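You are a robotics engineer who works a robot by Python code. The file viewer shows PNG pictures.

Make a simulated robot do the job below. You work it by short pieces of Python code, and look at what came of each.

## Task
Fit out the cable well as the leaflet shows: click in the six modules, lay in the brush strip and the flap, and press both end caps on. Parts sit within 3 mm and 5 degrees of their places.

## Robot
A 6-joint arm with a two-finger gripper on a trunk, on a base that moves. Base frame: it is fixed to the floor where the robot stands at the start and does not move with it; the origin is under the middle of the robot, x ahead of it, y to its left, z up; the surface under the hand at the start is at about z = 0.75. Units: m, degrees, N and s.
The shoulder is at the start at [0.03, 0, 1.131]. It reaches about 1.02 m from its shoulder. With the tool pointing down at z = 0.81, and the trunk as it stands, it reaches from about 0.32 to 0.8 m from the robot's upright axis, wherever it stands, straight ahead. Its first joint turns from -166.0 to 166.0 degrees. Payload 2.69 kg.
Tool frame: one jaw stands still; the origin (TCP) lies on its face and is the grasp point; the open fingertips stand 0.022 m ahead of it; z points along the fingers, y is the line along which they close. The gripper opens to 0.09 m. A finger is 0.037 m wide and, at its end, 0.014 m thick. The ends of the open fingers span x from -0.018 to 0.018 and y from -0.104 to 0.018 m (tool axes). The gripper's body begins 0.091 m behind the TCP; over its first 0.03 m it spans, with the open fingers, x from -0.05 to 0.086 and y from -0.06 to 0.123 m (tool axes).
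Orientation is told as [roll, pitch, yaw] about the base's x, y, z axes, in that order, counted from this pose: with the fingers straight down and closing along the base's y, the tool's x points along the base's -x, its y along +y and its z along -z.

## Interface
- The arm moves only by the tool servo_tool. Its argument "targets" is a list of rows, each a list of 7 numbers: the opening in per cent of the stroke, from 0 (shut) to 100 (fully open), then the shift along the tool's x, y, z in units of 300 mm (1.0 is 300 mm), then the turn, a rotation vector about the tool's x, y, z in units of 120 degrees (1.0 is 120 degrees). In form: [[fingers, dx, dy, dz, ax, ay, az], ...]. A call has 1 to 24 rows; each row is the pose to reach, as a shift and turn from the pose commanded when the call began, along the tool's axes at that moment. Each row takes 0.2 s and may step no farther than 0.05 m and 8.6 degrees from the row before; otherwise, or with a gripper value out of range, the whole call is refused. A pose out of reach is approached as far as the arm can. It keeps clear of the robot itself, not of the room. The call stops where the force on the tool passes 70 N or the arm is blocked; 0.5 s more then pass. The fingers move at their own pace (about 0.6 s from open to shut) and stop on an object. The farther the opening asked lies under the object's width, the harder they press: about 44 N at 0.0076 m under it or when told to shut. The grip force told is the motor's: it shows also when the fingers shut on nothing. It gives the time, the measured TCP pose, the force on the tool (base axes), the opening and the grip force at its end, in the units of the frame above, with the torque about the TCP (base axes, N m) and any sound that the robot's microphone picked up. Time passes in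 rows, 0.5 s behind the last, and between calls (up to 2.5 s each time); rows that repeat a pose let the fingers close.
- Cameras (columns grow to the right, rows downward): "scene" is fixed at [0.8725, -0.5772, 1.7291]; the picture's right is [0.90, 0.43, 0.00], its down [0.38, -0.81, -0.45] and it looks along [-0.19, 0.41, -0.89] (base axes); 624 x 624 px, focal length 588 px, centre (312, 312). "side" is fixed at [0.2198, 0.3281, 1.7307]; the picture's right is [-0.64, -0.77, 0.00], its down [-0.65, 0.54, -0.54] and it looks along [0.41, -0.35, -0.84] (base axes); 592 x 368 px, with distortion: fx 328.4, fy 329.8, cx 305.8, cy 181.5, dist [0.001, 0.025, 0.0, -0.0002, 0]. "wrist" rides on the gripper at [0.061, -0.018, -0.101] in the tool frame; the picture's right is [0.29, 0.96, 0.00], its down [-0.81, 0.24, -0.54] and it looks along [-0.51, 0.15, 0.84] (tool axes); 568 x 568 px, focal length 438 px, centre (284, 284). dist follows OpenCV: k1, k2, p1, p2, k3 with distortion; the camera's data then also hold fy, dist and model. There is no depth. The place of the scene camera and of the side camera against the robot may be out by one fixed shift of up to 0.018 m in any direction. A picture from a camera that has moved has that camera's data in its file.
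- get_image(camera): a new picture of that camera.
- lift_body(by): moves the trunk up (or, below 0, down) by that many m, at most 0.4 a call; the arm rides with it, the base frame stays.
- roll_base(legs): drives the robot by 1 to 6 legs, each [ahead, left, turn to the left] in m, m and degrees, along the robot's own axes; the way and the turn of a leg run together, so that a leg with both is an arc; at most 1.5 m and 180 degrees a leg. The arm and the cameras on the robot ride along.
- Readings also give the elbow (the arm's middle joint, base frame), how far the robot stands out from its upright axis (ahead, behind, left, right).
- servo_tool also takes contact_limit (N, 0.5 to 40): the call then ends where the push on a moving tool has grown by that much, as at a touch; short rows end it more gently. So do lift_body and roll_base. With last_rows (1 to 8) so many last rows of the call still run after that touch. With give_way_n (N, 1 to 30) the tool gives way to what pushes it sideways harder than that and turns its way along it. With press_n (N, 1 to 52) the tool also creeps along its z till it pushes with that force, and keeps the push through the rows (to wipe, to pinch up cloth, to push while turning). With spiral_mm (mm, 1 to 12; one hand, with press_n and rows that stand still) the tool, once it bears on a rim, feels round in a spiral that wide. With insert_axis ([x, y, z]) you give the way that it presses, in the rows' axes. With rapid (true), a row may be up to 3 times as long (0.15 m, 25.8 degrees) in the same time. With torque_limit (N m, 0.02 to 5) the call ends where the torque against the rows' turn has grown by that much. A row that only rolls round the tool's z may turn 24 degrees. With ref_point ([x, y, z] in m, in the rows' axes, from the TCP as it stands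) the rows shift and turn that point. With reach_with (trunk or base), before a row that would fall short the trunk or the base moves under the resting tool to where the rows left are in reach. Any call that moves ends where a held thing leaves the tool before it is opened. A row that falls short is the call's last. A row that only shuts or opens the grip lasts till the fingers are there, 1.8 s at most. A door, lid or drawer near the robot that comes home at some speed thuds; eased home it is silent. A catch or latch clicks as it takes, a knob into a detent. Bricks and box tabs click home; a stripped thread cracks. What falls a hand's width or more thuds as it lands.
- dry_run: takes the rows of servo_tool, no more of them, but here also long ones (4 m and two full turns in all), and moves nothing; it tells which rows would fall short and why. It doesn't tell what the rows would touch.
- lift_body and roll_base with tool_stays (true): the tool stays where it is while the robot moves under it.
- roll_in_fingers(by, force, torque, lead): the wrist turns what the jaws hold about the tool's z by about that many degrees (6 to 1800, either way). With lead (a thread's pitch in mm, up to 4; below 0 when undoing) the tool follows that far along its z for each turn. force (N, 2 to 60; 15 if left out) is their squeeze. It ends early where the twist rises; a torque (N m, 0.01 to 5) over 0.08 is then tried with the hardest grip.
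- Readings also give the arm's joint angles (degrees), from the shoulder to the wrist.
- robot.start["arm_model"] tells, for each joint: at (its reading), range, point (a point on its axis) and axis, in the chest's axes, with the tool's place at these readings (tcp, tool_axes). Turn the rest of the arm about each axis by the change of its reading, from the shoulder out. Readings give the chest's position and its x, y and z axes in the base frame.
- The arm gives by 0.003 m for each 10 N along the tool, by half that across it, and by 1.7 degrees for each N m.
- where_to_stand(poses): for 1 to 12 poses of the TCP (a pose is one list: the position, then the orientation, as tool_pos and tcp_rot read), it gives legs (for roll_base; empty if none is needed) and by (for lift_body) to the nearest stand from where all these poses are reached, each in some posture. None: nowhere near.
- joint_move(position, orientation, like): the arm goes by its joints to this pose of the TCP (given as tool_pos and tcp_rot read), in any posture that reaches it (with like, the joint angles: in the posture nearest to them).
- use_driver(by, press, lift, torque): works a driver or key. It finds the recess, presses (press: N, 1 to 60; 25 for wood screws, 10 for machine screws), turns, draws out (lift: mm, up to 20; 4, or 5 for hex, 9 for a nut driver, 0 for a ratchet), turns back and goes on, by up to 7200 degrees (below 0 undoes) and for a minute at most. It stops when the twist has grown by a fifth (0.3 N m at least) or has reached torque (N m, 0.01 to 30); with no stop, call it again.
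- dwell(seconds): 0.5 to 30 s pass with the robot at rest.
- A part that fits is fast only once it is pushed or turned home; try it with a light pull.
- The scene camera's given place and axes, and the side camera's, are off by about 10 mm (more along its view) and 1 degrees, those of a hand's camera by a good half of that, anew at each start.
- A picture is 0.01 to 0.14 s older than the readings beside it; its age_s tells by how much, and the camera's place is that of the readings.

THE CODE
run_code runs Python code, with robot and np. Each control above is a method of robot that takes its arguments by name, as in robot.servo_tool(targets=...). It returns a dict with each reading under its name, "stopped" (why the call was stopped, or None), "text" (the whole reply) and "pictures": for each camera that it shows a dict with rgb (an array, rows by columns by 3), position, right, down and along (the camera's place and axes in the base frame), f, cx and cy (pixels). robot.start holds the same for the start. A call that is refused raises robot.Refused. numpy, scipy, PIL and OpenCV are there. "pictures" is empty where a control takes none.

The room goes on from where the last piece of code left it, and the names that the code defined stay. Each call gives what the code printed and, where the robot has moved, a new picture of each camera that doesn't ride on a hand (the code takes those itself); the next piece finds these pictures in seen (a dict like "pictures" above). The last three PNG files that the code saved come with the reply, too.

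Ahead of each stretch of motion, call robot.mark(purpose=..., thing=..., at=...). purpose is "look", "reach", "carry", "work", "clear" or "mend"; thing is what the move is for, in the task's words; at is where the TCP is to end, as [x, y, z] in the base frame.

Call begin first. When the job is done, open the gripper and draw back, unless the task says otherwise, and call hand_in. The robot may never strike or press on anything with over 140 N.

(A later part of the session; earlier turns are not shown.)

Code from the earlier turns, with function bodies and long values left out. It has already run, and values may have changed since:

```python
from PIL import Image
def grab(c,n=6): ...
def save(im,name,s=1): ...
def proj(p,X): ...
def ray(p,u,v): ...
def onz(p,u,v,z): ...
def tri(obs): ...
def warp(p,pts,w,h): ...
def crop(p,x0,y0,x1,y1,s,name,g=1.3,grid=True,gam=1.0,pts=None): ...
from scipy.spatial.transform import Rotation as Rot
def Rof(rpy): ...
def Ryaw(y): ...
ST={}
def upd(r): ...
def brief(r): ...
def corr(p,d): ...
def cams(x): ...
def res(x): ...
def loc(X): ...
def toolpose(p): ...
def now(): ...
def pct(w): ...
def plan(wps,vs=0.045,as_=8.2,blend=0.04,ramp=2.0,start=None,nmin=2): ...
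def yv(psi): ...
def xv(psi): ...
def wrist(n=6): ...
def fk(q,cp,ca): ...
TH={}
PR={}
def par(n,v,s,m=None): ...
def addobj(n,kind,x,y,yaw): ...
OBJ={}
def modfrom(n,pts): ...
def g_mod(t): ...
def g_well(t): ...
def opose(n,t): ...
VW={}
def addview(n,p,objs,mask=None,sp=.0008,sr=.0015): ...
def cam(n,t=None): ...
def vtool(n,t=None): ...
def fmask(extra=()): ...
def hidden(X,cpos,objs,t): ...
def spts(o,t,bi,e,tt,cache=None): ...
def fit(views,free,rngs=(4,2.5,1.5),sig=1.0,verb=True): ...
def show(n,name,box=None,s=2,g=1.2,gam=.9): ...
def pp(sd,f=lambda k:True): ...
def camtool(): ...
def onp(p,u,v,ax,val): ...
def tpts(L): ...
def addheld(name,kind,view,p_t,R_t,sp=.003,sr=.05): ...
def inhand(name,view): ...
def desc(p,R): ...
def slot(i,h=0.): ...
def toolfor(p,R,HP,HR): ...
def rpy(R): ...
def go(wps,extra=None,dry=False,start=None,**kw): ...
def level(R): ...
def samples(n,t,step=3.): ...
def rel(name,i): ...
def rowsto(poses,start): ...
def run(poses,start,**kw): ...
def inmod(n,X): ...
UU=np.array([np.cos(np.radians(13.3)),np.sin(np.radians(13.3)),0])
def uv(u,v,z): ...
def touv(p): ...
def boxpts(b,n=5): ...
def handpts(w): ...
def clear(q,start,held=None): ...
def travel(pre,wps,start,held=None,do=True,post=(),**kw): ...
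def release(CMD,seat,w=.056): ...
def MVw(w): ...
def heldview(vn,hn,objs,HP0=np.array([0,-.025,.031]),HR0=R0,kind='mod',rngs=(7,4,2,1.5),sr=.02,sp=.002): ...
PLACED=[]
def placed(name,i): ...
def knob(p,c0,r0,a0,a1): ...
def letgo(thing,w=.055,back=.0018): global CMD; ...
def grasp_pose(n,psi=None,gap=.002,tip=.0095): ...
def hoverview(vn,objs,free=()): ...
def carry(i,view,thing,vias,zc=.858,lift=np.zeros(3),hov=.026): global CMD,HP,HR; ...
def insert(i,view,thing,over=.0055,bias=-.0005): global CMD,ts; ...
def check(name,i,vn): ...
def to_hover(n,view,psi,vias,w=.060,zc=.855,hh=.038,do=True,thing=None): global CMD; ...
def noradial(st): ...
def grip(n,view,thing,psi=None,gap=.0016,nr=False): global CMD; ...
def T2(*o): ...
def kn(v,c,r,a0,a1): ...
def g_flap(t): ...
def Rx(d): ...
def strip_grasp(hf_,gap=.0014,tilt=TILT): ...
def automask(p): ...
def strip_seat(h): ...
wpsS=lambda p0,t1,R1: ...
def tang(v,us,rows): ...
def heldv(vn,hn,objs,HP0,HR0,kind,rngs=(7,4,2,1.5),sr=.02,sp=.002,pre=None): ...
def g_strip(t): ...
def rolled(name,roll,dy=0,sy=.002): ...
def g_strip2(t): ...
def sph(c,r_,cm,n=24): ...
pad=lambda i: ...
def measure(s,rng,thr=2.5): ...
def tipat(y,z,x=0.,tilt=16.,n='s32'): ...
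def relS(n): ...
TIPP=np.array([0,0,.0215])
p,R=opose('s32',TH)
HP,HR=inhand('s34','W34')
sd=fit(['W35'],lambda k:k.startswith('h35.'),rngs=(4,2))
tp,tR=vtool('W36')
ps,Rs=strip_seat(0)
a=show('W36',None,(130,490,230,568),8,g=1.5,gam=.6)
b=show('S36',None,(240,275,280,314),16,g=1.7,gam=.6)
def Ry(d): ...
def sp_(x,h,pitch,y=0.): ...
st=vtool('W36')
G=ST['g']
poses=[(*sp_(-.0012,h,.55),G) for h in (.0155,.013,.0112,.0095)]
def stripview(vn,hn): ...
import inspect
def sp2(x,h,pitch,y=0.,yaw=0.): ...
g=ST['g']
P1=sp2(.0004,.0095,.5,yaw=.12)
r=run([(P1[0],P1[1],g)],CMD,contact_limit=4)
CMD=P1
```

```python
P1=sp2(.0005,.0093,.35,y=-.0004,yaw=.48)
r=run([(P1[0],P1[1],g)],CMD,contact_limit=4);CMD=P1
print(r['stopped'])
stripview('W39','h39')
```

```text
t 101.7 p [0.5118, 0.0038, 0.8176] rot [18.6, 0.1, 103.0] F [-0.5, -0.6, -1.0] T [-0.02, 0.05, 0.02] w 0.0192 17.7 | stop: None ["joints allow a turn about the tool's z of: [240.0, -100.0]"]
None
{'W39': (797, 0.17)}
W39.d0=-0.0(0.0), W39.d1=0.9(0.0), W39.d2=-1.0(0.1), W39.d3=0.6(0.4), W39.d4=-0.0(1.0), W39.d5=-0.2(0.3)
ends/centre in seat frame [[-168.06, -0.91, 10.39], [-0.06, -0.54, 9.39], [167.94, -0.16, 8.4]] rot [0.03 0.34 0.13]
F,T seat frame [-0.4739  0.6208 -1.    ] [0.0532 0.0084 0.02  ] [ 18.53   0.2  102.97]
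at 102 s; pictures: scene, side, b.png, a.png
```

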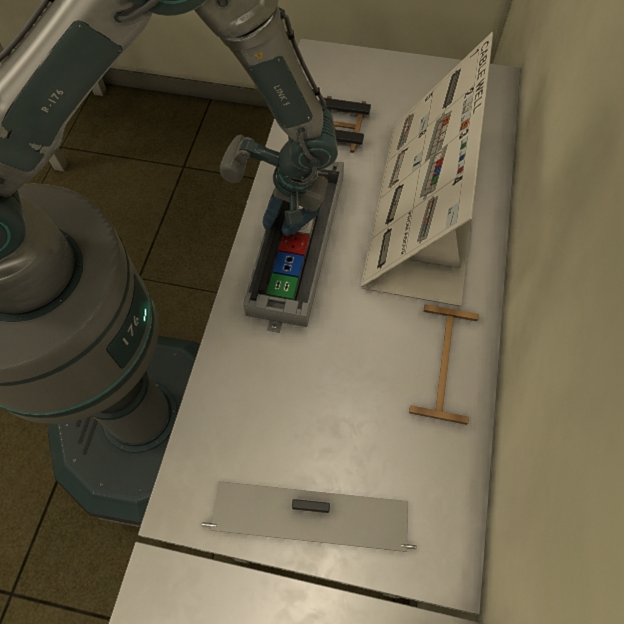

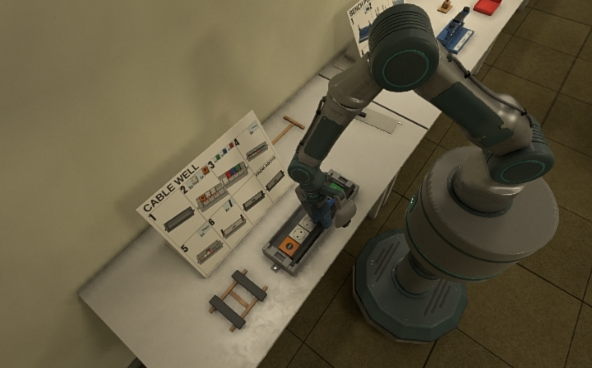

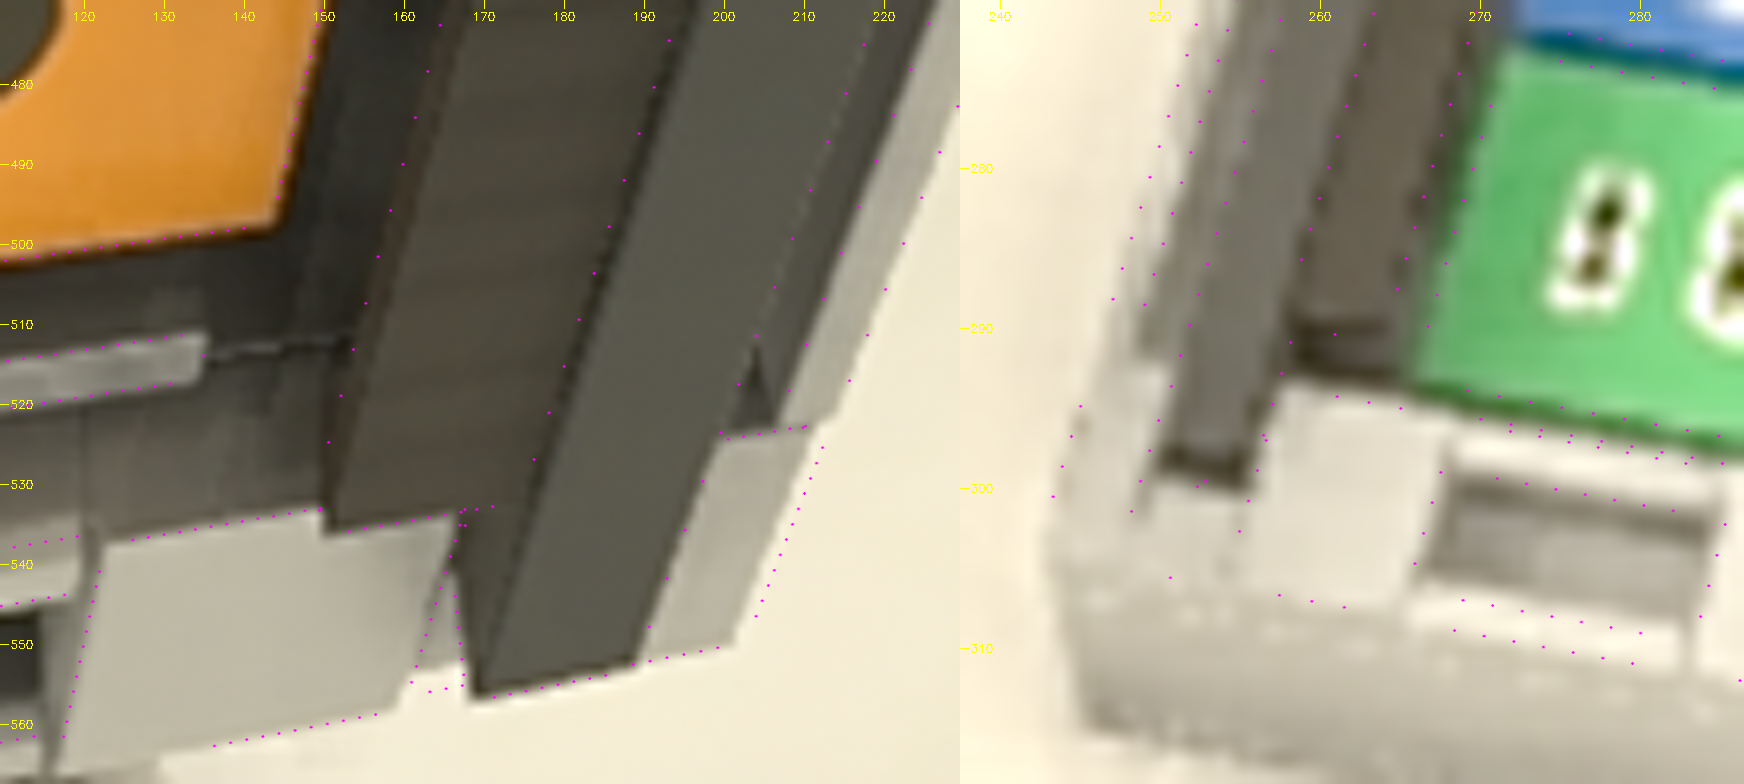

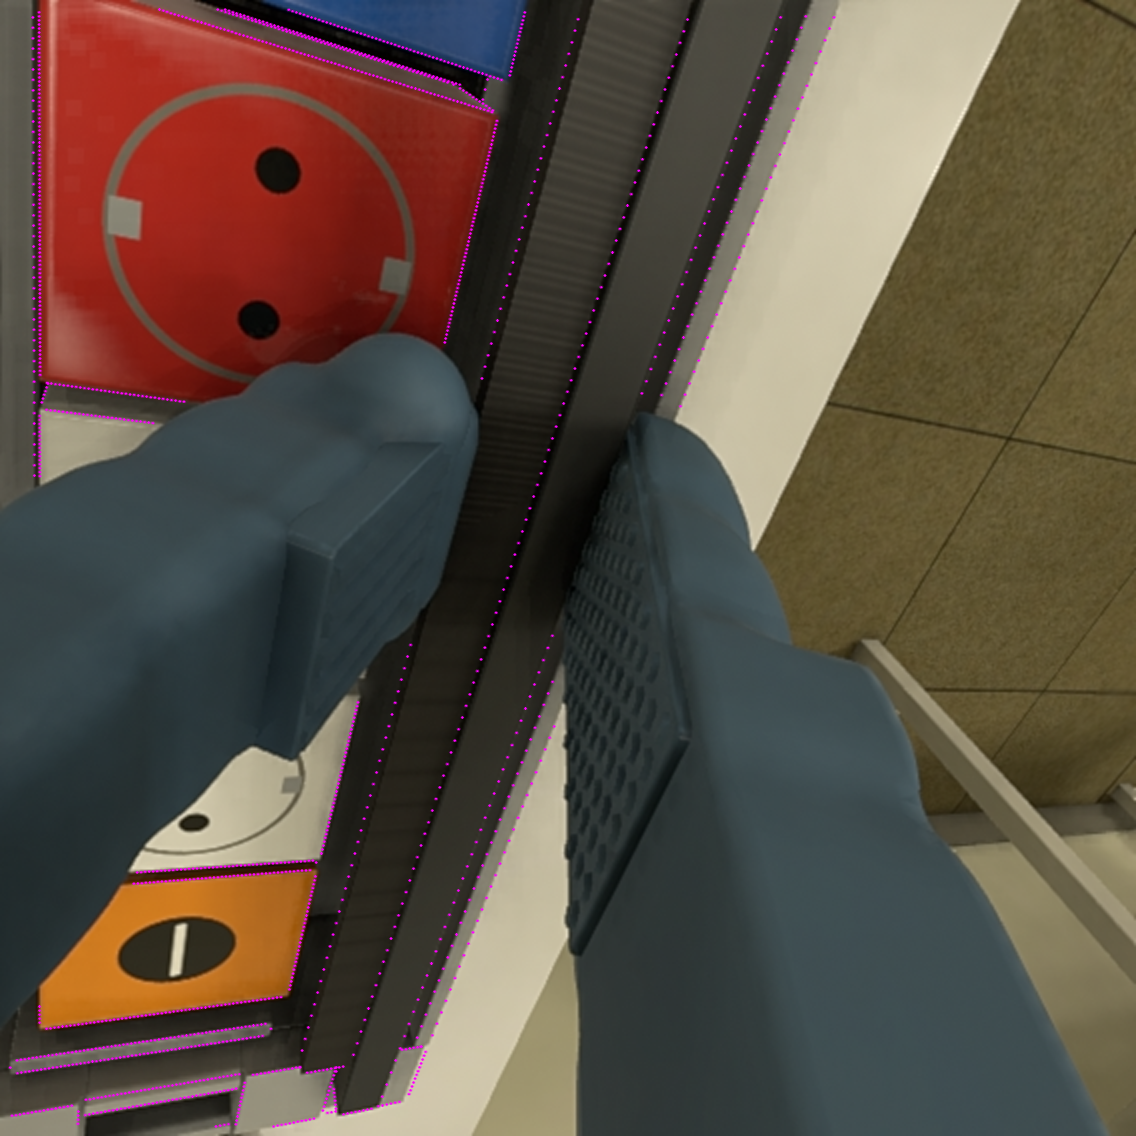

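```python
Ps=[sp2(.0006,h,pt,y=-.0001,yaw=.46) for h,pt in ((.0082,.15),(.007,.05),(.006,0),(.005,0))]
r=run([(p,R,g) for p,R in Ps],CMD,contact_limit=3)
print(r['stopped'],r['text'][:600])
stripview('W40','h40')
```

```text
t 103.2 p [0.5106, 0.0061, 0.8137] rot [18.2, -0.4, 102.9] F [1.4, -0.7, 0.1] T [0.01, 0.01, -0.04] w 0.0192 17.6 | stop: stopped in row 4: the force on the tool changed by as much as was asked; the commanded pose now lies on the row's line, as far along as the tool got ["joints allow a turn about the tool's z of: [240.0, -100.0]", "stopped in row 4: the force on the tool changed by as much as was asked; the commanded pose now lies on the row's line, as far along as the tool got"]
stopped in row 4: the force on the tool changed by as much as was asked; the commanded pose now lies on the row's line, as far along as the tool got time_s: 103.2
tool_pos: [0.5106, 0.0061, 0.8137]
tcp_rot: [18.2, -0.4, 102.9]
wrist_force: [1.4, -0.7, 0.1]
torque: [0.01, 0.01, -0.04]
grip_width: 0.0192
gripper_force: 17.6
joint angles: [-32.8, 46.1, 0.0, 115.2, 18.7, 35.0, -72.1]
elbow: [0.4763, -0.1013, 1.3808]
joints allow a turn about the tool's z of: [240.0, -100.0]
trunk travel left (down, up): [-0.2, 0.34]
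robot x, y, heading: [0.2298, -0.3407, 14.9]
stands out: [0.492, 0.27, 0.329, 0.27]
chest position: [0.2339, -0.3395, 1.1304]
chest axes: [[0.9664, 0.2572, -0.0028], [-0.2572, 0.9664, -0.0014], [0.0023, 0.0021, 1.0]]
stopped in row
{'W40': (784, 0.17)}
W40.d0=0.5(0.0), W40.d1=-0.1(0.0), W40.d2=-0.9(0.1), W40.d3=-0.0(0.4), W40.d4=-0.4(1.0), W40.d5=-1.5(0.4)
ends/centre in seat frame [[-167.45, -0.47, 5.99], [0.55, -0.42, 6.45], [168.55, -0.36, 6.91]] rot [-0.26 -0.16  0.02]
F,T seat frame [-0.9936 -1.2094  0.1   ] [ 0.0075 -0.012  -0.04  ] [ 18.24  -0.29 102.87]
at 103 s; pictures: scene, side, b.png, a.png
```

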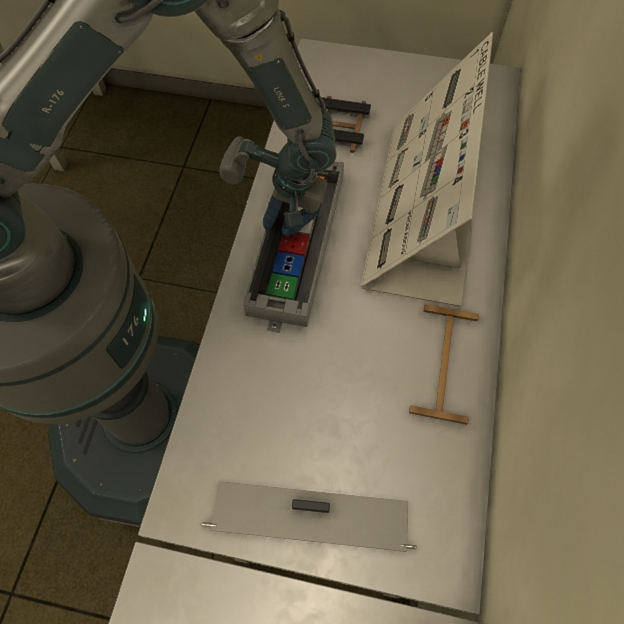

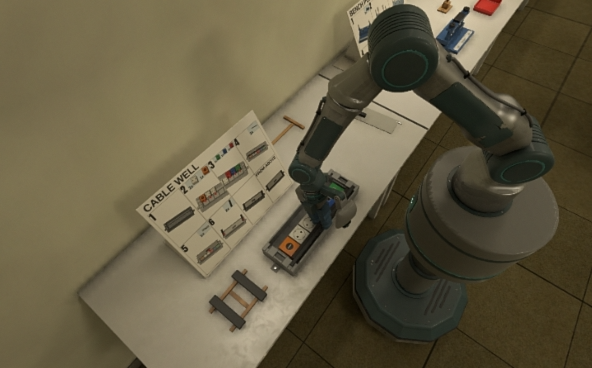

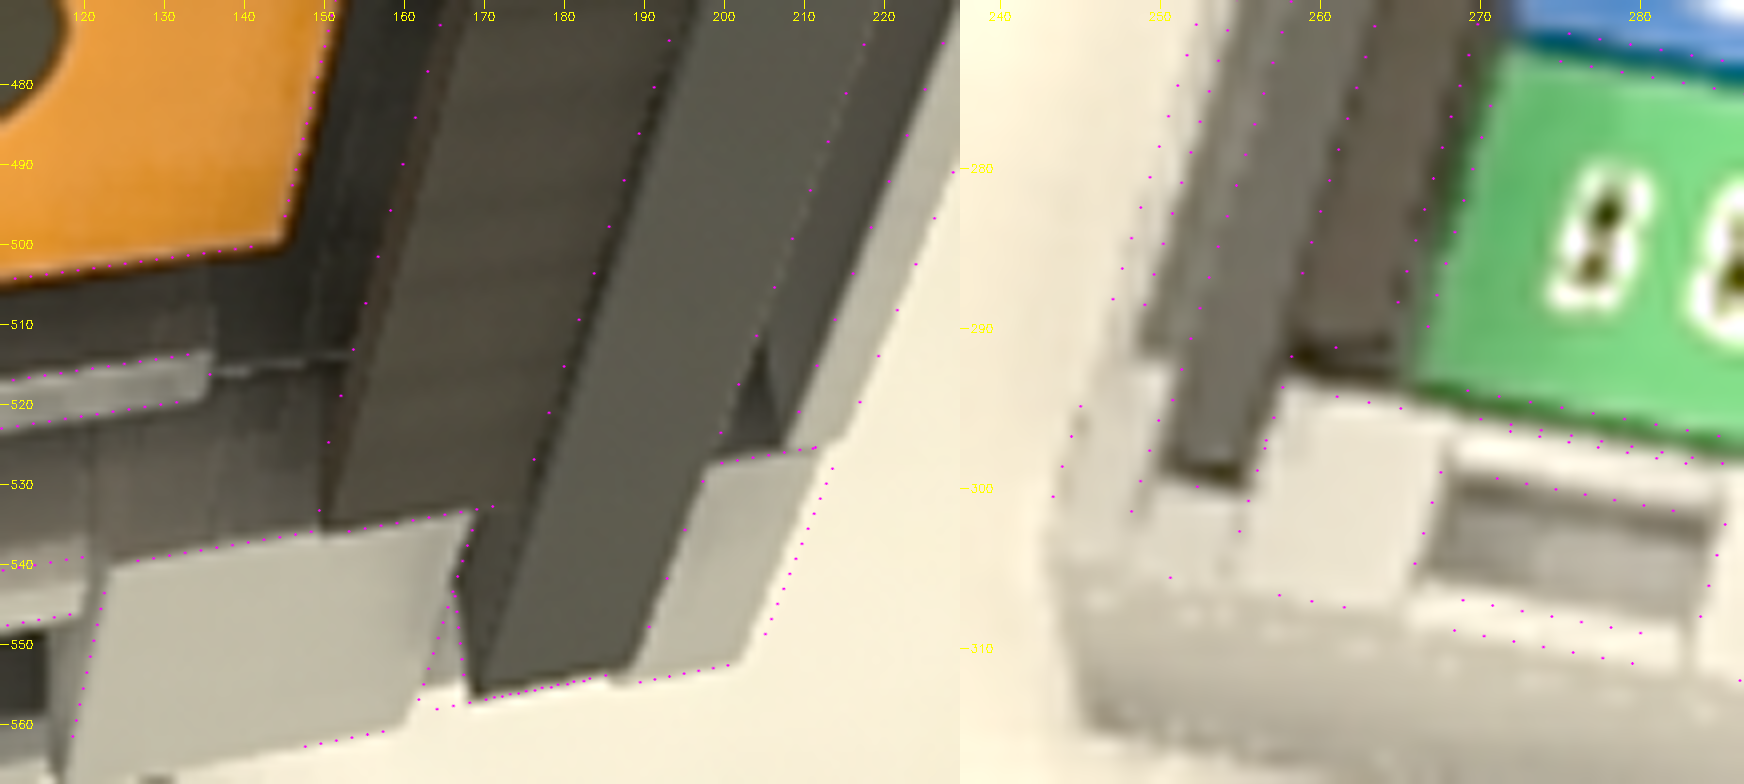

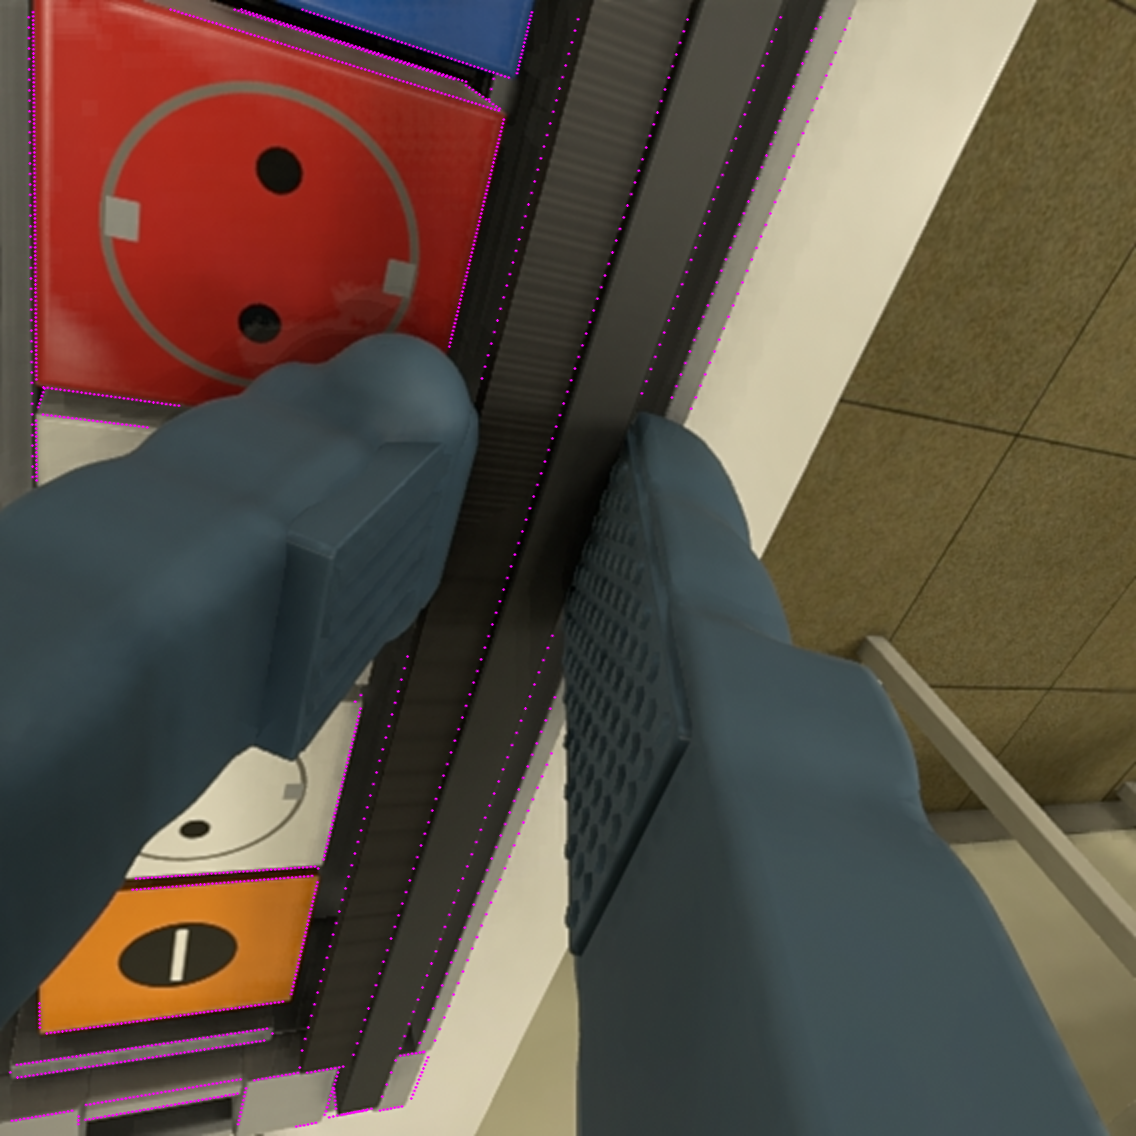

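```python
CMD=sp2(.0006,.0060,0,y=-.0001,yaw=.46)
p,R=CMD
up=p+np.array([0,0,.004])-UU*.0015
robot.mark(purpose='clear',thing='brush strip',at=up.tolist())
r=run([(p,R,pct(.0255)),(up,R,pct(.027))],CMD);CMD=(up,R)
print(r['text'][-400:])
P=wrist(8);addview('W41',P,['well']+PLACED,automask(P),sp=.001)
ps,Rs=strip_seat(0)
OBJ['sS']='strip';par('sS.x',ps[0],.002);par('sS.y',ps[1],.002);par('sS.z',ps[2]-TH['zt'],.002);par('sS.a',np.arctan2(Rs[1,0],Rs[0,0]),.01);par('sS.rx',0,.1);par('sS.ry',0,.01)
VW['W41']['occ']=['sS']
sd=fit(['W41'],lambda k:k.startswith('W41.'),rngs=(8,4,2,1.5));pp(sd)
VW['W41']['objs'].append('sS');VW['W41']['occ']=[]
a=show('W41',None,(110,470,230,568),8,g=1.3,gam=.7)
S=grab('scene',10);m=np.ones((624,624),np.uint8);m[232:345,225:335]=0;addview('S41',S,['well','sS']+PLACED,m);b=show('S41',None,(238,270,287,319),16,g=1.7,gam=.6)
Image.fromarray(np.hstack([a,b])).save('b.png');show('W41','a.png')
```

```text
t 104.8 p [0.5106, 0.0054, 0.817] rot [18.4, -0.1, 102.9] F [-0.3, -0.7, 0.2] T [0.0, -0.02, 0.0] w 0.0263 0.0 | stop: None ["joints allow a turn about the tool's z of: [240.0, -100.0]"]
es: [-32.8, 45.6, 0.0, 115.4, 18.3, 35.4, -71.8]
elbow: [0.4738, -0.0998, 1.3877]
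joints allow a turn about the tool's z of: [240.0, -100.0]
trunk travel left (down, up): [-0.2, 0.34]
robot x, y, heading: [0.2298, -0.3407, 14.9]
stands out: [0.492, 0.27, 0.329, 0.27]
chest position: [0.2339, -0.3393, 1.1304]
chest axes: [[0.9663, 0.2572, -0.0028], [-0.2572, 0.9663, -0.0016], [0.0023, 0.0022, 1.0]]
{'W41': (852, 0.19)}
W41.d0=0.4(0.0), W41.d1=-0.7(0.0), W41.d2=0.7(0.1), W41.d3=0.3(0.4), W41.d4=0.5(1.0), W41.d5=-1.0(0.3)
at 105 s; pictures: scene, side, b.png, a.png
```

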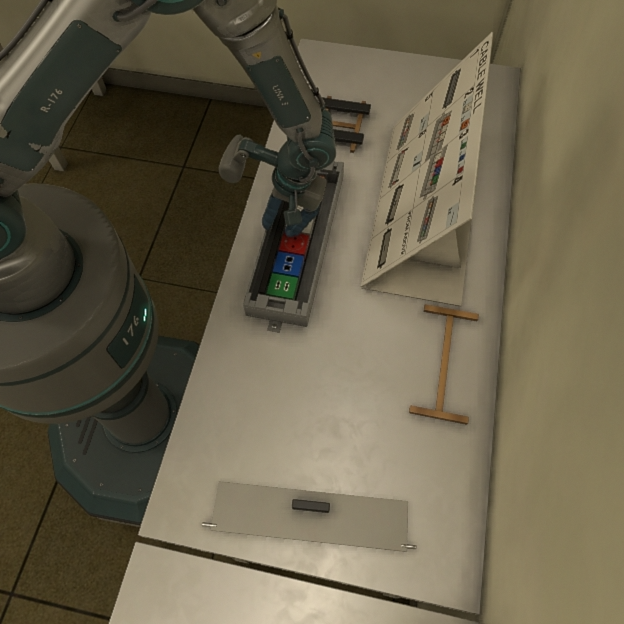

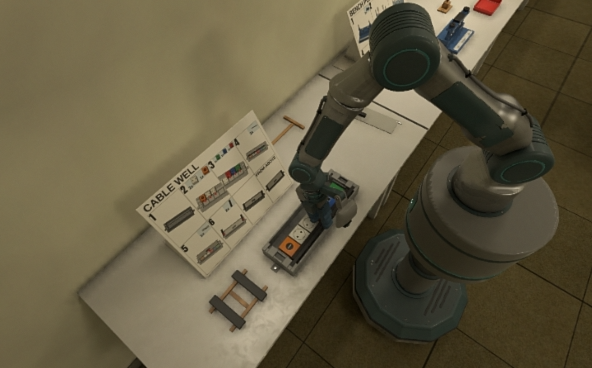

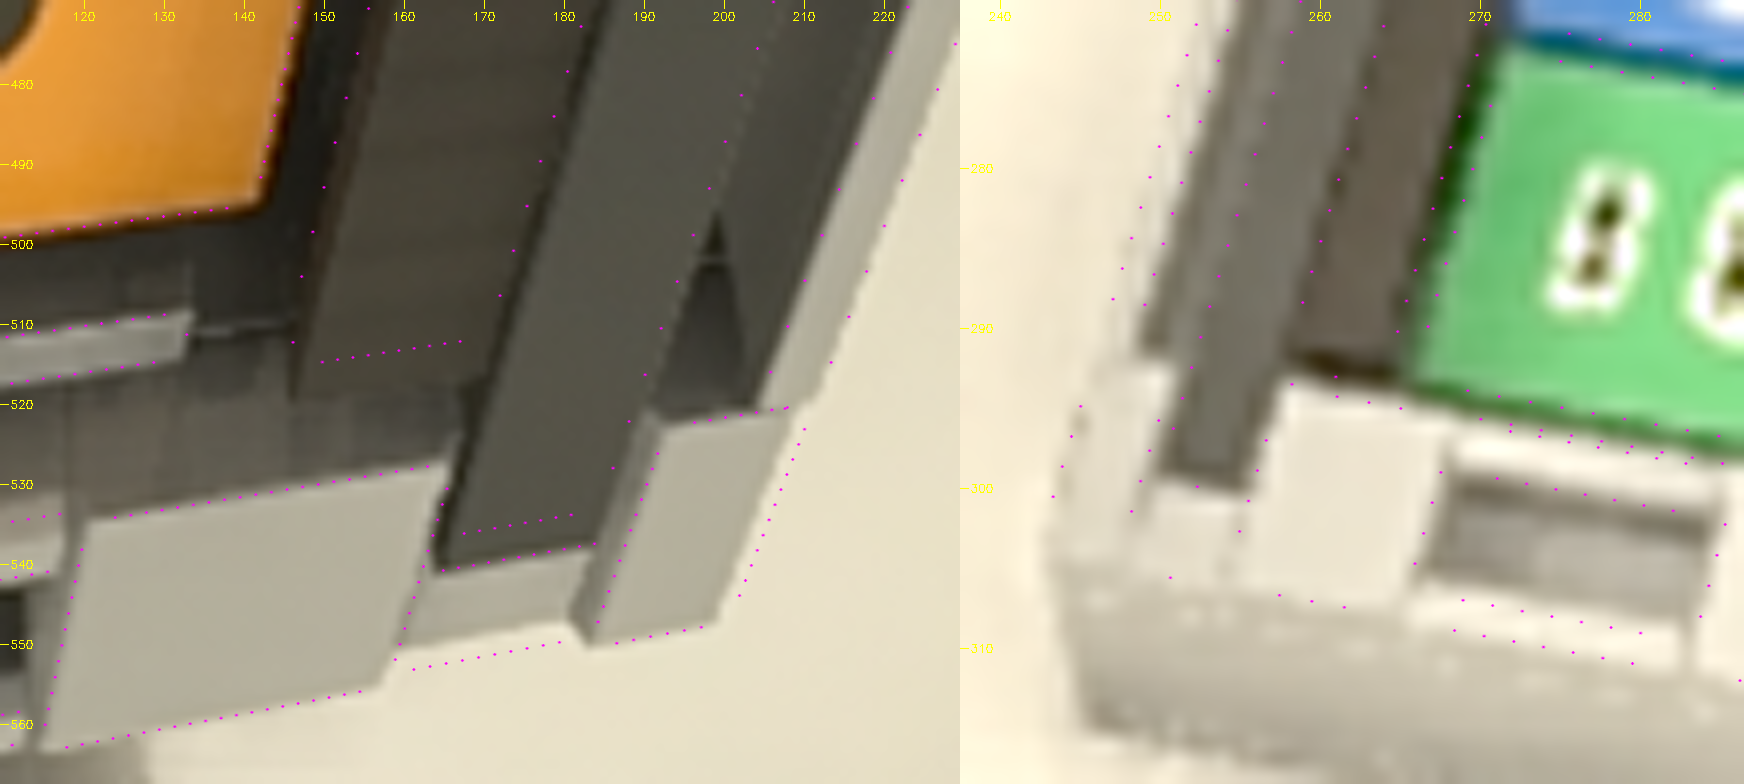

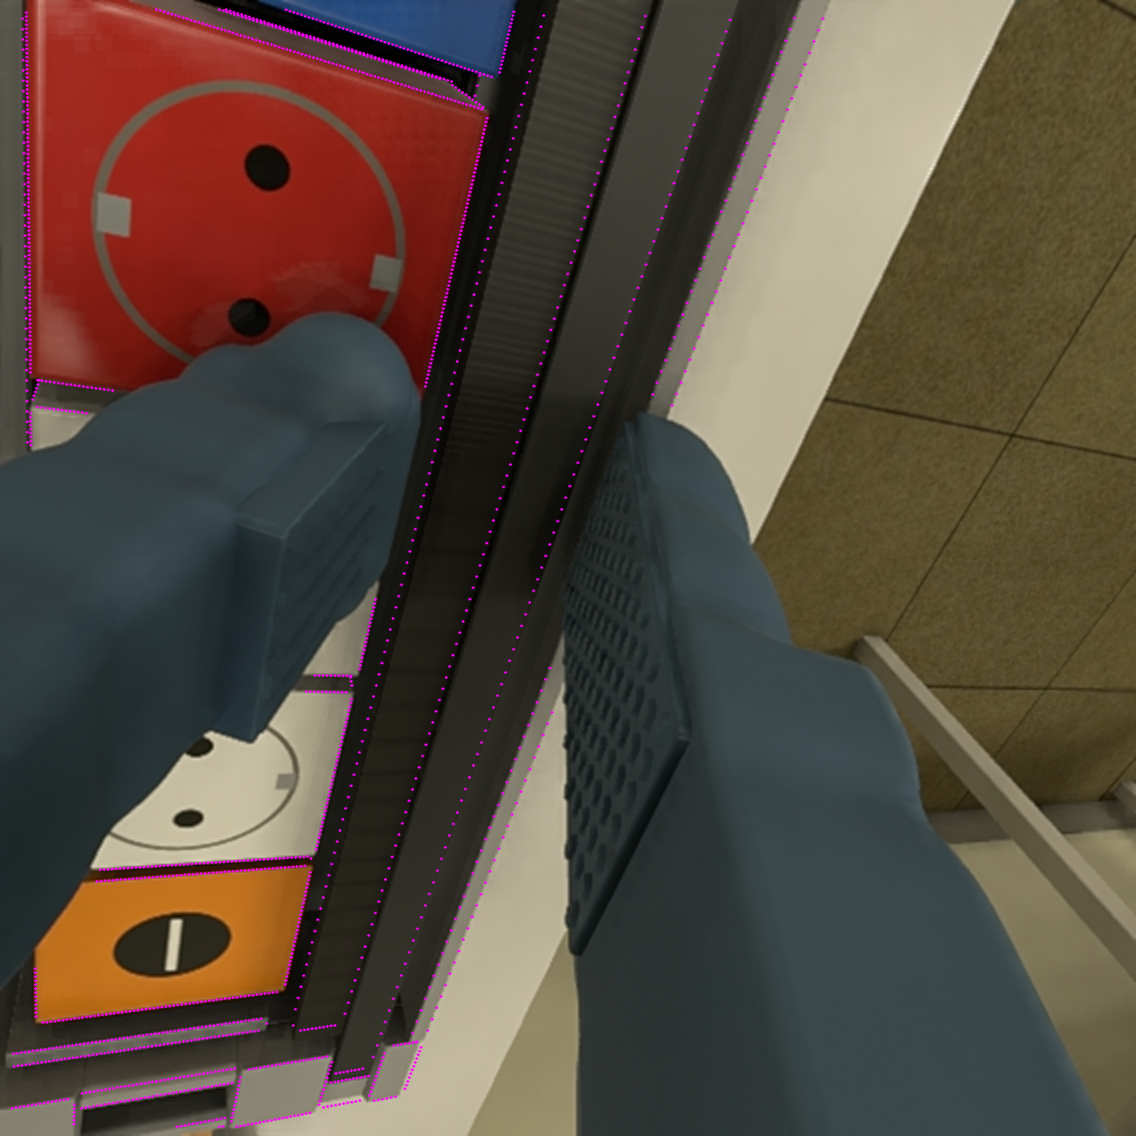

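```python
par('sS.z',ps[2]-TH['zt']+.002,.002)
sd=fit(['W41'],lambda k:k.startswith(('sS.',)),rngs=(4,3,2,1.5));pp(sd);relS('sS')
a=show('W41',None,(110,470,230,568),8,g=1.3,gam=.7)
b=show('S41',None,(238,270,287,319),16,g=1.7,gam=.6)
Image.fromarray(np.hstack([a,b])).save('b.png');show('W41','a.png',(120,0,440,320),4,g=1.6,gam=.6)
print({k:round(TH[k]*1000,2) for k in TH if '.' not in k})
print([ (k,VW[k]['objs']) for k in VW][:60])
```

```text
{'W41': (864, 0.17)}
sS.x=512.1(0.9), sS.y=4.7(1.8), sS.z=36.2(1.3), sS.a=102.59, sS.rx=-9.9(68.0), sS.ry=0.8(7.7)
ends/centre in seat frame [[-167.87, 1.0, 2.38], [0.13, 0.27, 2.25], [168.13, -0.46, 2.12]] rot [-0.57  0.05 -0.25]
{'Wc0': -5.59, 'Wc1': -0.29, 'Wc2': 3.18, 'Wc3': 20.1, 'Wc4': 14.36, 'Wc5': 0.7, 'Sc0': 3.45, 'Sc1': -6.48, 'Sc2': 3.3, 'Sc3': 8.41, 'Sc4': -9.86, 'Sc5': 10.55, 'Dc0': -5.87, 'Dc1': 10.78, 'Dc2': -3.37, 'Dc3': 0.27, 'Dc4': 6.09, 'Dc5': -1.04, 'zt': 750.66, 'ma': 22.58, 'mb': 25.04, 'mh': 26.05, 'L': 180.98, 'Wd': 58.78, 'H': 44.25, 'Hw': 44.29, 'Li': 154.93, 'Wi': 55.01, 'hf': 4.67, 'hr': 12.31, 'pitch': 49.0, 'rt': 1.47, 'gx': 25.41, 'gt': 2.76, 'n0': -49.59, 'n1': -36.97, 'pk': 16.54, 'f0': 38.79, 'f1': 47.48, 'nb': 169.07, 'ny': 149.94, 'lx0': -22.0, 'lx1': 29.91, 'lh': 35.6, 'nh': 33.95, 'fh': 34.07, 'bh': 43.53, 'p0': 161.15, 'p1': 177.04, 'ph': 34.0, 'sL': 168.54, 'sw': 4.99, 'sh': 7.85, 'bL': 148.93, 'bw': 15.99, 'b0': 3.51, 'b1': 6.38, 'fL': 153.47, 'fW': 38.47, 'ft': 0.05, 'hL': 29.52, 'hy0': 7.16, 'hy1': 19.46, 'hh': 18.18, 'py': -31.0, 'pr': 2.2, 'pL': 167.0, 'pi': 144.0, 'pz': 1.0}
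[('W0', ['orange', 'white1', 'white2', 'red', 'blue', 'green', 'well', 'strip', 'flap']), ('W1', ['orange', 'white1', 'white2', 'red', 'blue', 'green', 'well', 'strip', 'flap']), ('W2', ['orange', 'white1', 'white2', 'red', 'blue', 'green', 'well', 'strip', 'flap']), ('S0', ['orange', 'white1', 'white2', 'red', 'blue', 'green', 'well', 'strip', 'flap']), ('D1', ['orange', 'white1', 'white2', 'red', 'blue', 'green', 'well', 'strip', 'flap']), ('W3', ['h3', 'green', 'blue', 'well', 'strip', 'flap']), ('W4', ['h4', 'well']), ('W5', ['h5', 'well']), ('W6', ['white1', 'blue']), ('W7', ['h7', 'blue']), ('W8', ['h8', 'well']), ('W9', ['h9', 'well', 'porange']), ('W10', ['well', 'porange', 'pwhite1']), ('W11', ['well', 'pwhite1', 'porange2']), ('W12', ['white2', 'strip', 'flap']), ('W13', ['h13', 'strip', 'flap']), ('W14', ['h14', 'well', 'porange2', 'pwhite1']), ('W15', ['well', 'porange2', 'pwhite1', 'pwhite2']), ('W16', ['red', 'green', 'blue', 'well', 'strip', 'flap']), ('W17', ['h17', 'well', 'strip', 'flap']), ('W18', ['h18', 'well', 'porange2', 'pwhite1', 'pwhite2']), ('W19', ['well', 'porange2', 'pwhite1', 'pwhite2', 'pred']), ('W20', ['blue', 'well']), ('W21', ['h21']), ('W22', ['h22', 'well', 'porange2', 'pwhite1', 'pwhite2', 'pred']), ('W23', ['well', 'porange2', 'pwhite1', 'pwhite2', 'pred', 'pblue']), ('W24', ['green', 'well', 'strip', 'flap']), ('W25', ['h25', 'well', 'strip', 'flap']), ('W26', ['h26', 'well', 'porange2', 'pwhite1', 'pwhite2', 'pred', 'pblue']), ('W27', ['well', 'porange2', 'pwhite1', 'pwhite2', 'pred', 'pblue', 'pgreen']), ('W28', ['strip']), ('W29', ['strip']), ('W30', ['s30']), ('W31', ['s31']), ('S31', ['s31']), ('W32', ['s32']), ('S32', ['s32']), ('W33', ['s32']), ('W34', ['s34']), ('W35', ['h35']), ('W36', ['well', 'porange2', 'pwhite1', 'pwhite2',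 'pred', 'pblue', 'pgreen']), ('S36', ['well', 'h36', 'porange2', 'pwhite1', 'pwhite2', 'pred', 'pblue', 'pgreen']), ('W37', ['well', 'porange2', 'pwhite1', 'pwhite2', 'pred', 'pblue', 'pgreen', 'h37']), ('S37', ['well', 'h37', 'porange2', 'pwhite1', 'pwhite2', 'pred', 'pblue', 'pgreen']), ('W38', ['well', 'porange2', 'pwhite1', 'pwhite2', 'pred', 'pblue', 'pgreen', 'h38']), ('S38', ['well', 'h38', 'porange2', 'pwhite1', 'pwhite2', 'pred', 'pblue', 'pgreen']), ('W39', ['well', 'porange2', 'pwhite1', 'pwhite2', 'pred', 'pblue', 'pgreen', 'h39']), ('S39', ['well', 'h39', 'porange2', 'pwhite1', 'pwhite2', 'pred', 'pblue', 'pgreen']), ('W40', ['well', 'porange2', 'pwhite1', 'pwhite2', 'pred', 'pblue', 'pgreen', 'h40']), ('S40', ['well', 'h40', 'porange2', 'pwhite1', 'pwhite2', 'pred', 'pblue', 'pgreen']), ('W41', ['well', 'porange2', 'pwhite1', 'pwhite2', 'pred', 'pblue', 'pgreen', 'sS']), ('S41', ['well', 'sS', 'porange2', 'pwhite1', 'pwhite2', 'pred', 'pblue', 'pgreen'])]
at 105 s; pictures: b.png, a.png
```

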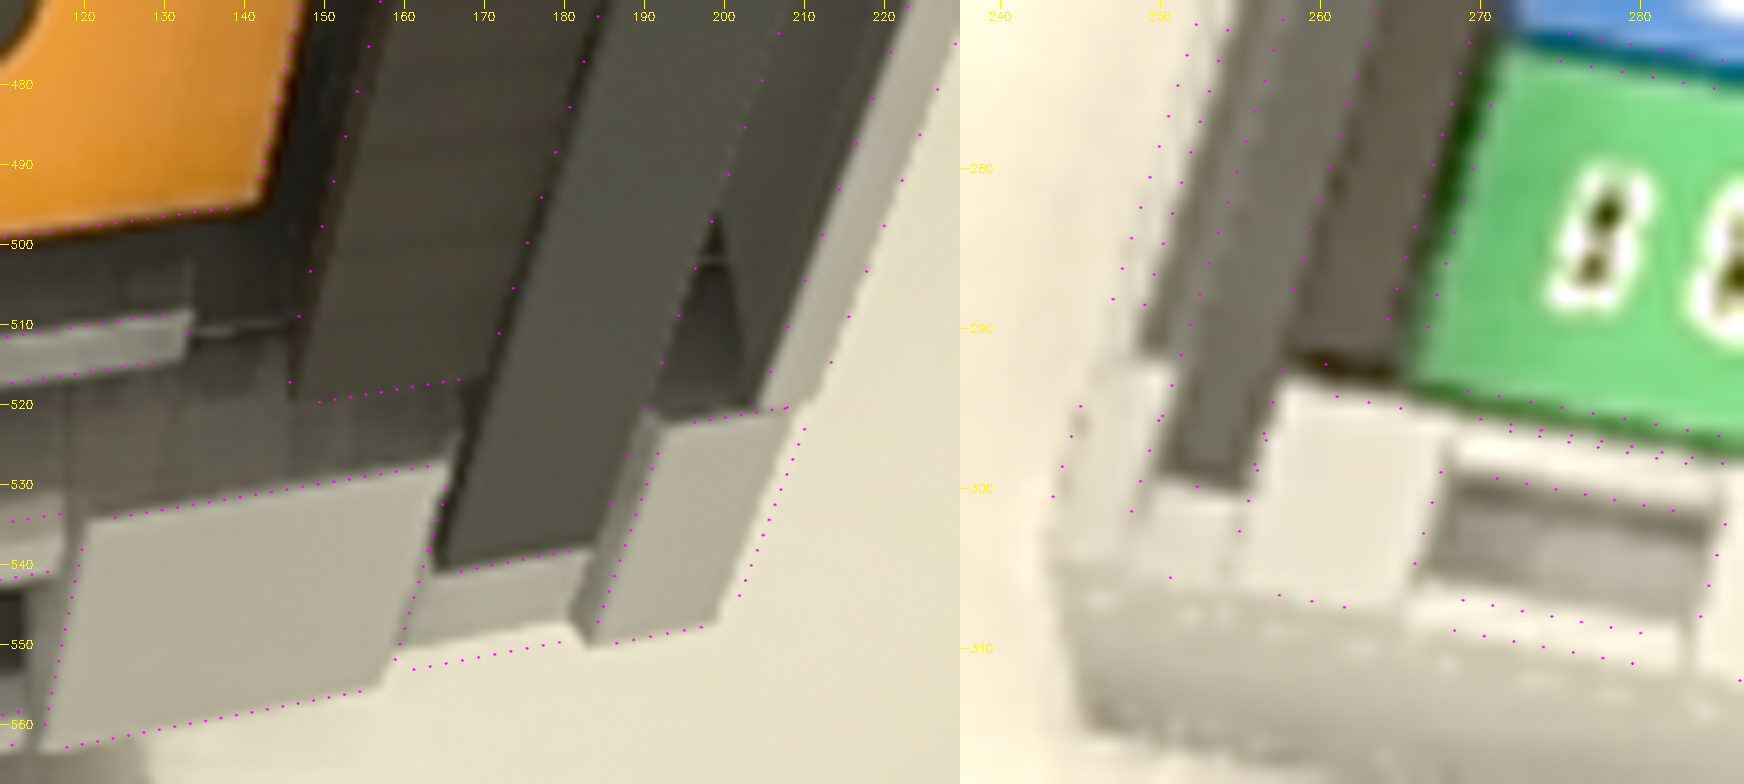

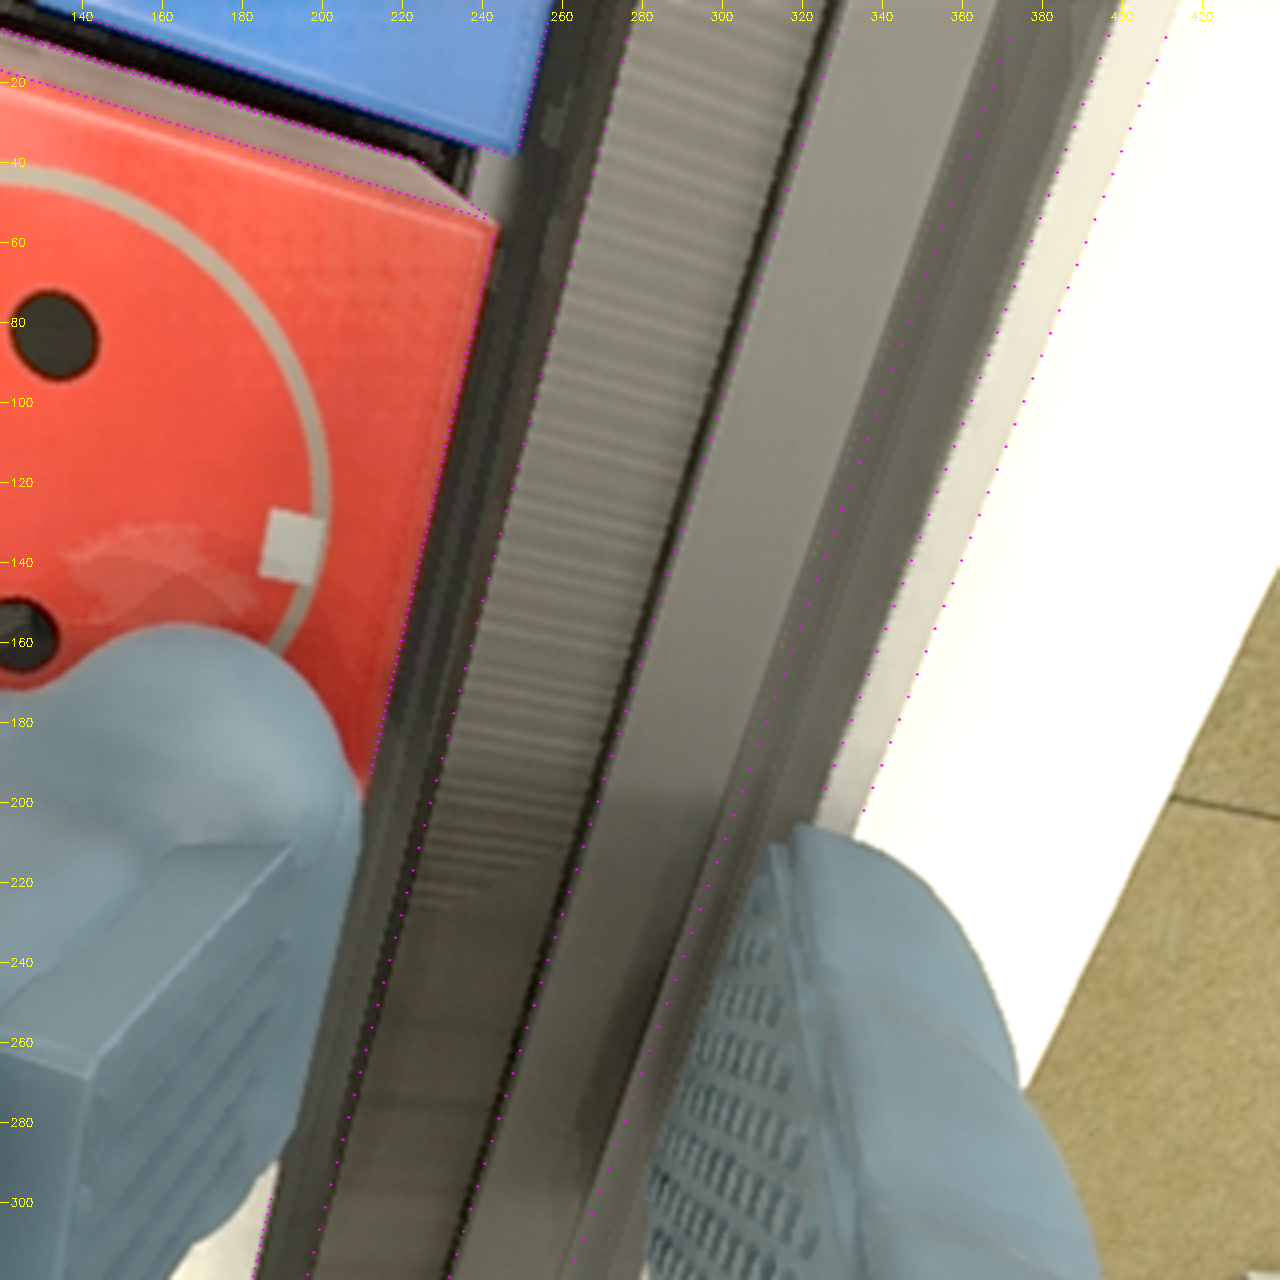

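```python
pw,Rw=opose('well',TH)
def wl(x,y,z): return pw+Rw@np.array([x,y,z])/1000
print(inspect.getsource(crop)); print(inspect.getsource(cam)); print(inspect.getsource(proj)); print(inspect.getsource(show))
for vn in VW:
    if vn[0]=='W' and 'well' in VW[vn]['objs']:
        c=cam(vn);o=[]
        for s in (1,-1):
            X=wl(-43.3,155*s,36);q=proj(c,X);d=np.linalg.norm(X-np.array(c['position']))
            if 0<q[0]<568 and 0<q[1]<568 and (X-np.array(c['position']))@np.array(c['along'])>0: o.append((s,np.round(q).tolist(),round(d,3),np.round(Rw.T@(np.array(c['position'])-X),3).tolist()))
        print(vn,o)
```

```text
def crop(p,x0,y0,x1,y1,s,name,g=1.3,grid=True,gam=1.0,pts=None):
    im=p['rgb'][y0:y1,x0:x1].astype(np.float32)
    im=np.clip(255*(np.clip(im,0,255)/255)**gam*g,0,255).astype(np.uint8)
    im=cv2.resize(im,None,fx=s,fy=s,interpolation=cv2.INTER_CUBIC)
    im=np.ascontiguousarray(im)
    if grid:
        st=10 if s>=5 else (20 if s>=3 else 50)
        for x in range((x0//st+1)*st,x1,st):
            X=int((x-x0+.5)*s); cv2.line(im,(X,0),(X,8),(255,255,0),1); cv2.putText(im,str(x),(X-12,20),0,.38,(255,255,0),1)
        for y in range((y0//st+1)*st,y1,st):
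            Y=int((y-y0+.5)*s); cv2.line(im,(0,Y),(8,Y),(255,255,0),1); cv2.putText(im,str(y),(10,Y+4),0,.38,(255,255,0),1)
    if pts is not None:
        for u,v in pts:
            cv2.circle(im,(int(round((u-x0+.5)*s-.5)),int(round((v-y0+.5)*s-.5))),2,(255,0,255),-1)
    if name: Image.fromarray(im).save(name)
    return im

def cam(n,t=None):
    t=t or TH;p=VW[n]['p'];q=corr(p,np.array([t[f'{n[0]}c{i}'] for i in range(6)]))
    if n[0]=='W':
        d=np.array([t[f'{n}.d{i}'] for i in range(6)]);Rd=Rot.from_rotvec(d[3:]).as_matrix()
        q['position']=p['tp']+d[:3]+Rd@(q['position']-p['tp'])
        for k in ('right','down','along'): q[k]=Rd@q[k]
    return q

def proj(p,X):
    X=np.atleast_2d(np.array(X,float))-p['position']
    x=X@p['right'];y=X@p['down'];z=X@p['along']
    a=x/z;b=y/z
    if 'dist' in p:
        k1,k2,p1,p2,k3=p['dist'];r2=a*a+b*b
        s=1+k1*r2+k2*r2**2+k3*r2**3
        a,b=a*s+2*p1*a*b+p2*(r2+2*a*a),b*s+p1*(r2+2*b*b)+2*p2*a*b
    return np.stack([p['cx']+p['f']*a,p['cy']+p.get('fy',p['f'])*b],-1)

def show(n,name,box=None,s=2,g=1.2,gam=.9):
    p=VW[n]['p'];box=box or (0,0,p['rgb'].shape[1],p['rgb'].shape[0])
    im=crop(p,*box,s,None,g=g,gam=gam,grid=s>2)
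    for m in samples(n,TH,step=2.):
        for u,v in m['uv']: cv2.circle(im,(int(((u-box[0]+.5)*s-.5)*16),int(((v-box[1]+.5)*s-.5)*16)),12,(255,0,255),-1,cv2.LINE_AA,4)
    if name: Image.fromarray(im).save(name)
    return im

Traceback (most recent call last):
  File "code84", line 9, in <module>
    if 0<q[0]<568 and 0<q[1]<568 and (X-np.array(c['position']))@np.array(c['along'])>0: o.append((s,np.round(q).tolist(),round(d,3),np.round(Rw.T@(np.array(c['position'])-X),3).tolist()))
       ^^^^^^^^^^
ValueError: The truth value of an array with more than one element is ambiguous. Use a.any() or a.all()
at 105 s; pictures: none, as the robot has not moved
```

```python
for vn in VW:
    if vn[0]=='W' and 'well' in VW[vn]['objs']:
        c=cam(vn);o=[]
        for s in (1,-1):
            X=wl(-43.3,155*s,36);q=proj(c,X)[0];d=np.linalg.norm(X-np.array(c['position']))
            if 0<q[0]<568 and 0<q[1]<568 and (X-np.array(c['position']))@np.array(c['along'])>0: o.append((s,np.round(q).tolist(),round(float(d),3),np.round(Rw.T@(np.array(c['position'])-X),3).tolist()))
        print(vn,o)
```

```text
W0 [(1, [490.0, 118.0], 0.467, [-0.064, -0.199, 0.418]), (-1, [146.0, 91.0], 0.437, [-0.064, 0.111, 0.418])]
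W1 []
W2 [(-1, [369.0, 469.0], 0.3, [0.193, -0.153, 0.172])]
W3 []
W4 [(1, [309.0, 342.0], 0.155, [0.039, -0.089, 0.121])]
W5 [(1, [319.0, 389.0], 0.142, [0.042, -0.092, 0.1])]
W8 [(1, [272.0, 436.0], 0.19, [0.039, -0.141, 0.121])]
W9 [(1, [278.0, 478.0], 0.176, [0.041, -0.138, 0.1])]
W10 [(1, [275.0, 478.0], 0.175, [0.041, -0.138, 0.1])]
W11 [(1, [374.0, 366.0], 0.161, [0.064, -0.091, 0.116])]
W14 [(1, [248.0, 490.0], 0.232, [0.042, -0.19, 0.127])]
W15 [(1, [236.0, 544.0], 0.218, [0.039, -0.188, 0.102])]
W16 []
W17 []
W18 [(1, [222.0, 547.0], 0.274, [0.041, -0.239, 0.127])]
W19 []
W20 []
W22 []
W23 []
W24 [(-1, [56.0, 424.0], 0.226, [0.132, -0.126, 0.133])]
W25 [(-1, [12.0, 506.0], 0.206, [0.132, -0.126, 0.096])]
W26 [(-1, [380.0, 156.0], 0.143, [0.041, -0.026, 0.135])]
W27 [(-1, [402.0, 196.0], 0.111, [0.039, -0.026, 0.101])]
W36 [(1, [177.0, 495.0], 0.253, [0.054, -0.213, 0.125])]
W37 [(1, [180.0, 513.0], 0.248, [0.052, -0.213, 0.116])]
W38 [(1, [181.0, 512.0], 0.247, [0.052, -0.212, 0.117])]
W39 [(1, [180.0, 511.0], 0.247, [0.054, -0.212, 0.116])]
W40 [(1, [181.0, 513.0], 0.246, [0.053, -0.212, 0.112])]
W41 [(1, [178.0, 509.0], 0.248, [0.052, -0.213, 0.116])]
at 105 s; pictures: none, as the robot has not moved
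```

```python
def notchshow(vn,xc,s,heights=(34,36),half=45,sc=10,hw=5):
    c=cam(vn);q=proj(c,wl(xc,160*s,39))[0];x0=int(np.clip(q[0]-half,0,568-2*half));y0=int(np.clip(q[1]-half,0,568-2*half))
    pts=[]
    for h in heights:
        for x in (xc-hw,xc,xc+hw): pts.append(proj(c,wl(x,155*s,h))[0])
    return crop(VW[vn]['p'],x0,y0,x0+2*half,y0+2*half,sc,None,g=1.4,gam=.7,pts=pts)
Image.fromarray(np.hstack([notchshow('W5',-43.3,1),notchshow('W27',-43.3,-1)])).save('a.png')
Image.fromarray(np.hstack([notchshow('W5',43.1,1,hw=2.5),notchshow('W27',43.1,-1,hw=2.5)])).save('b.png')
```

```text
at 105 s; pictures: a.png, b.png
```

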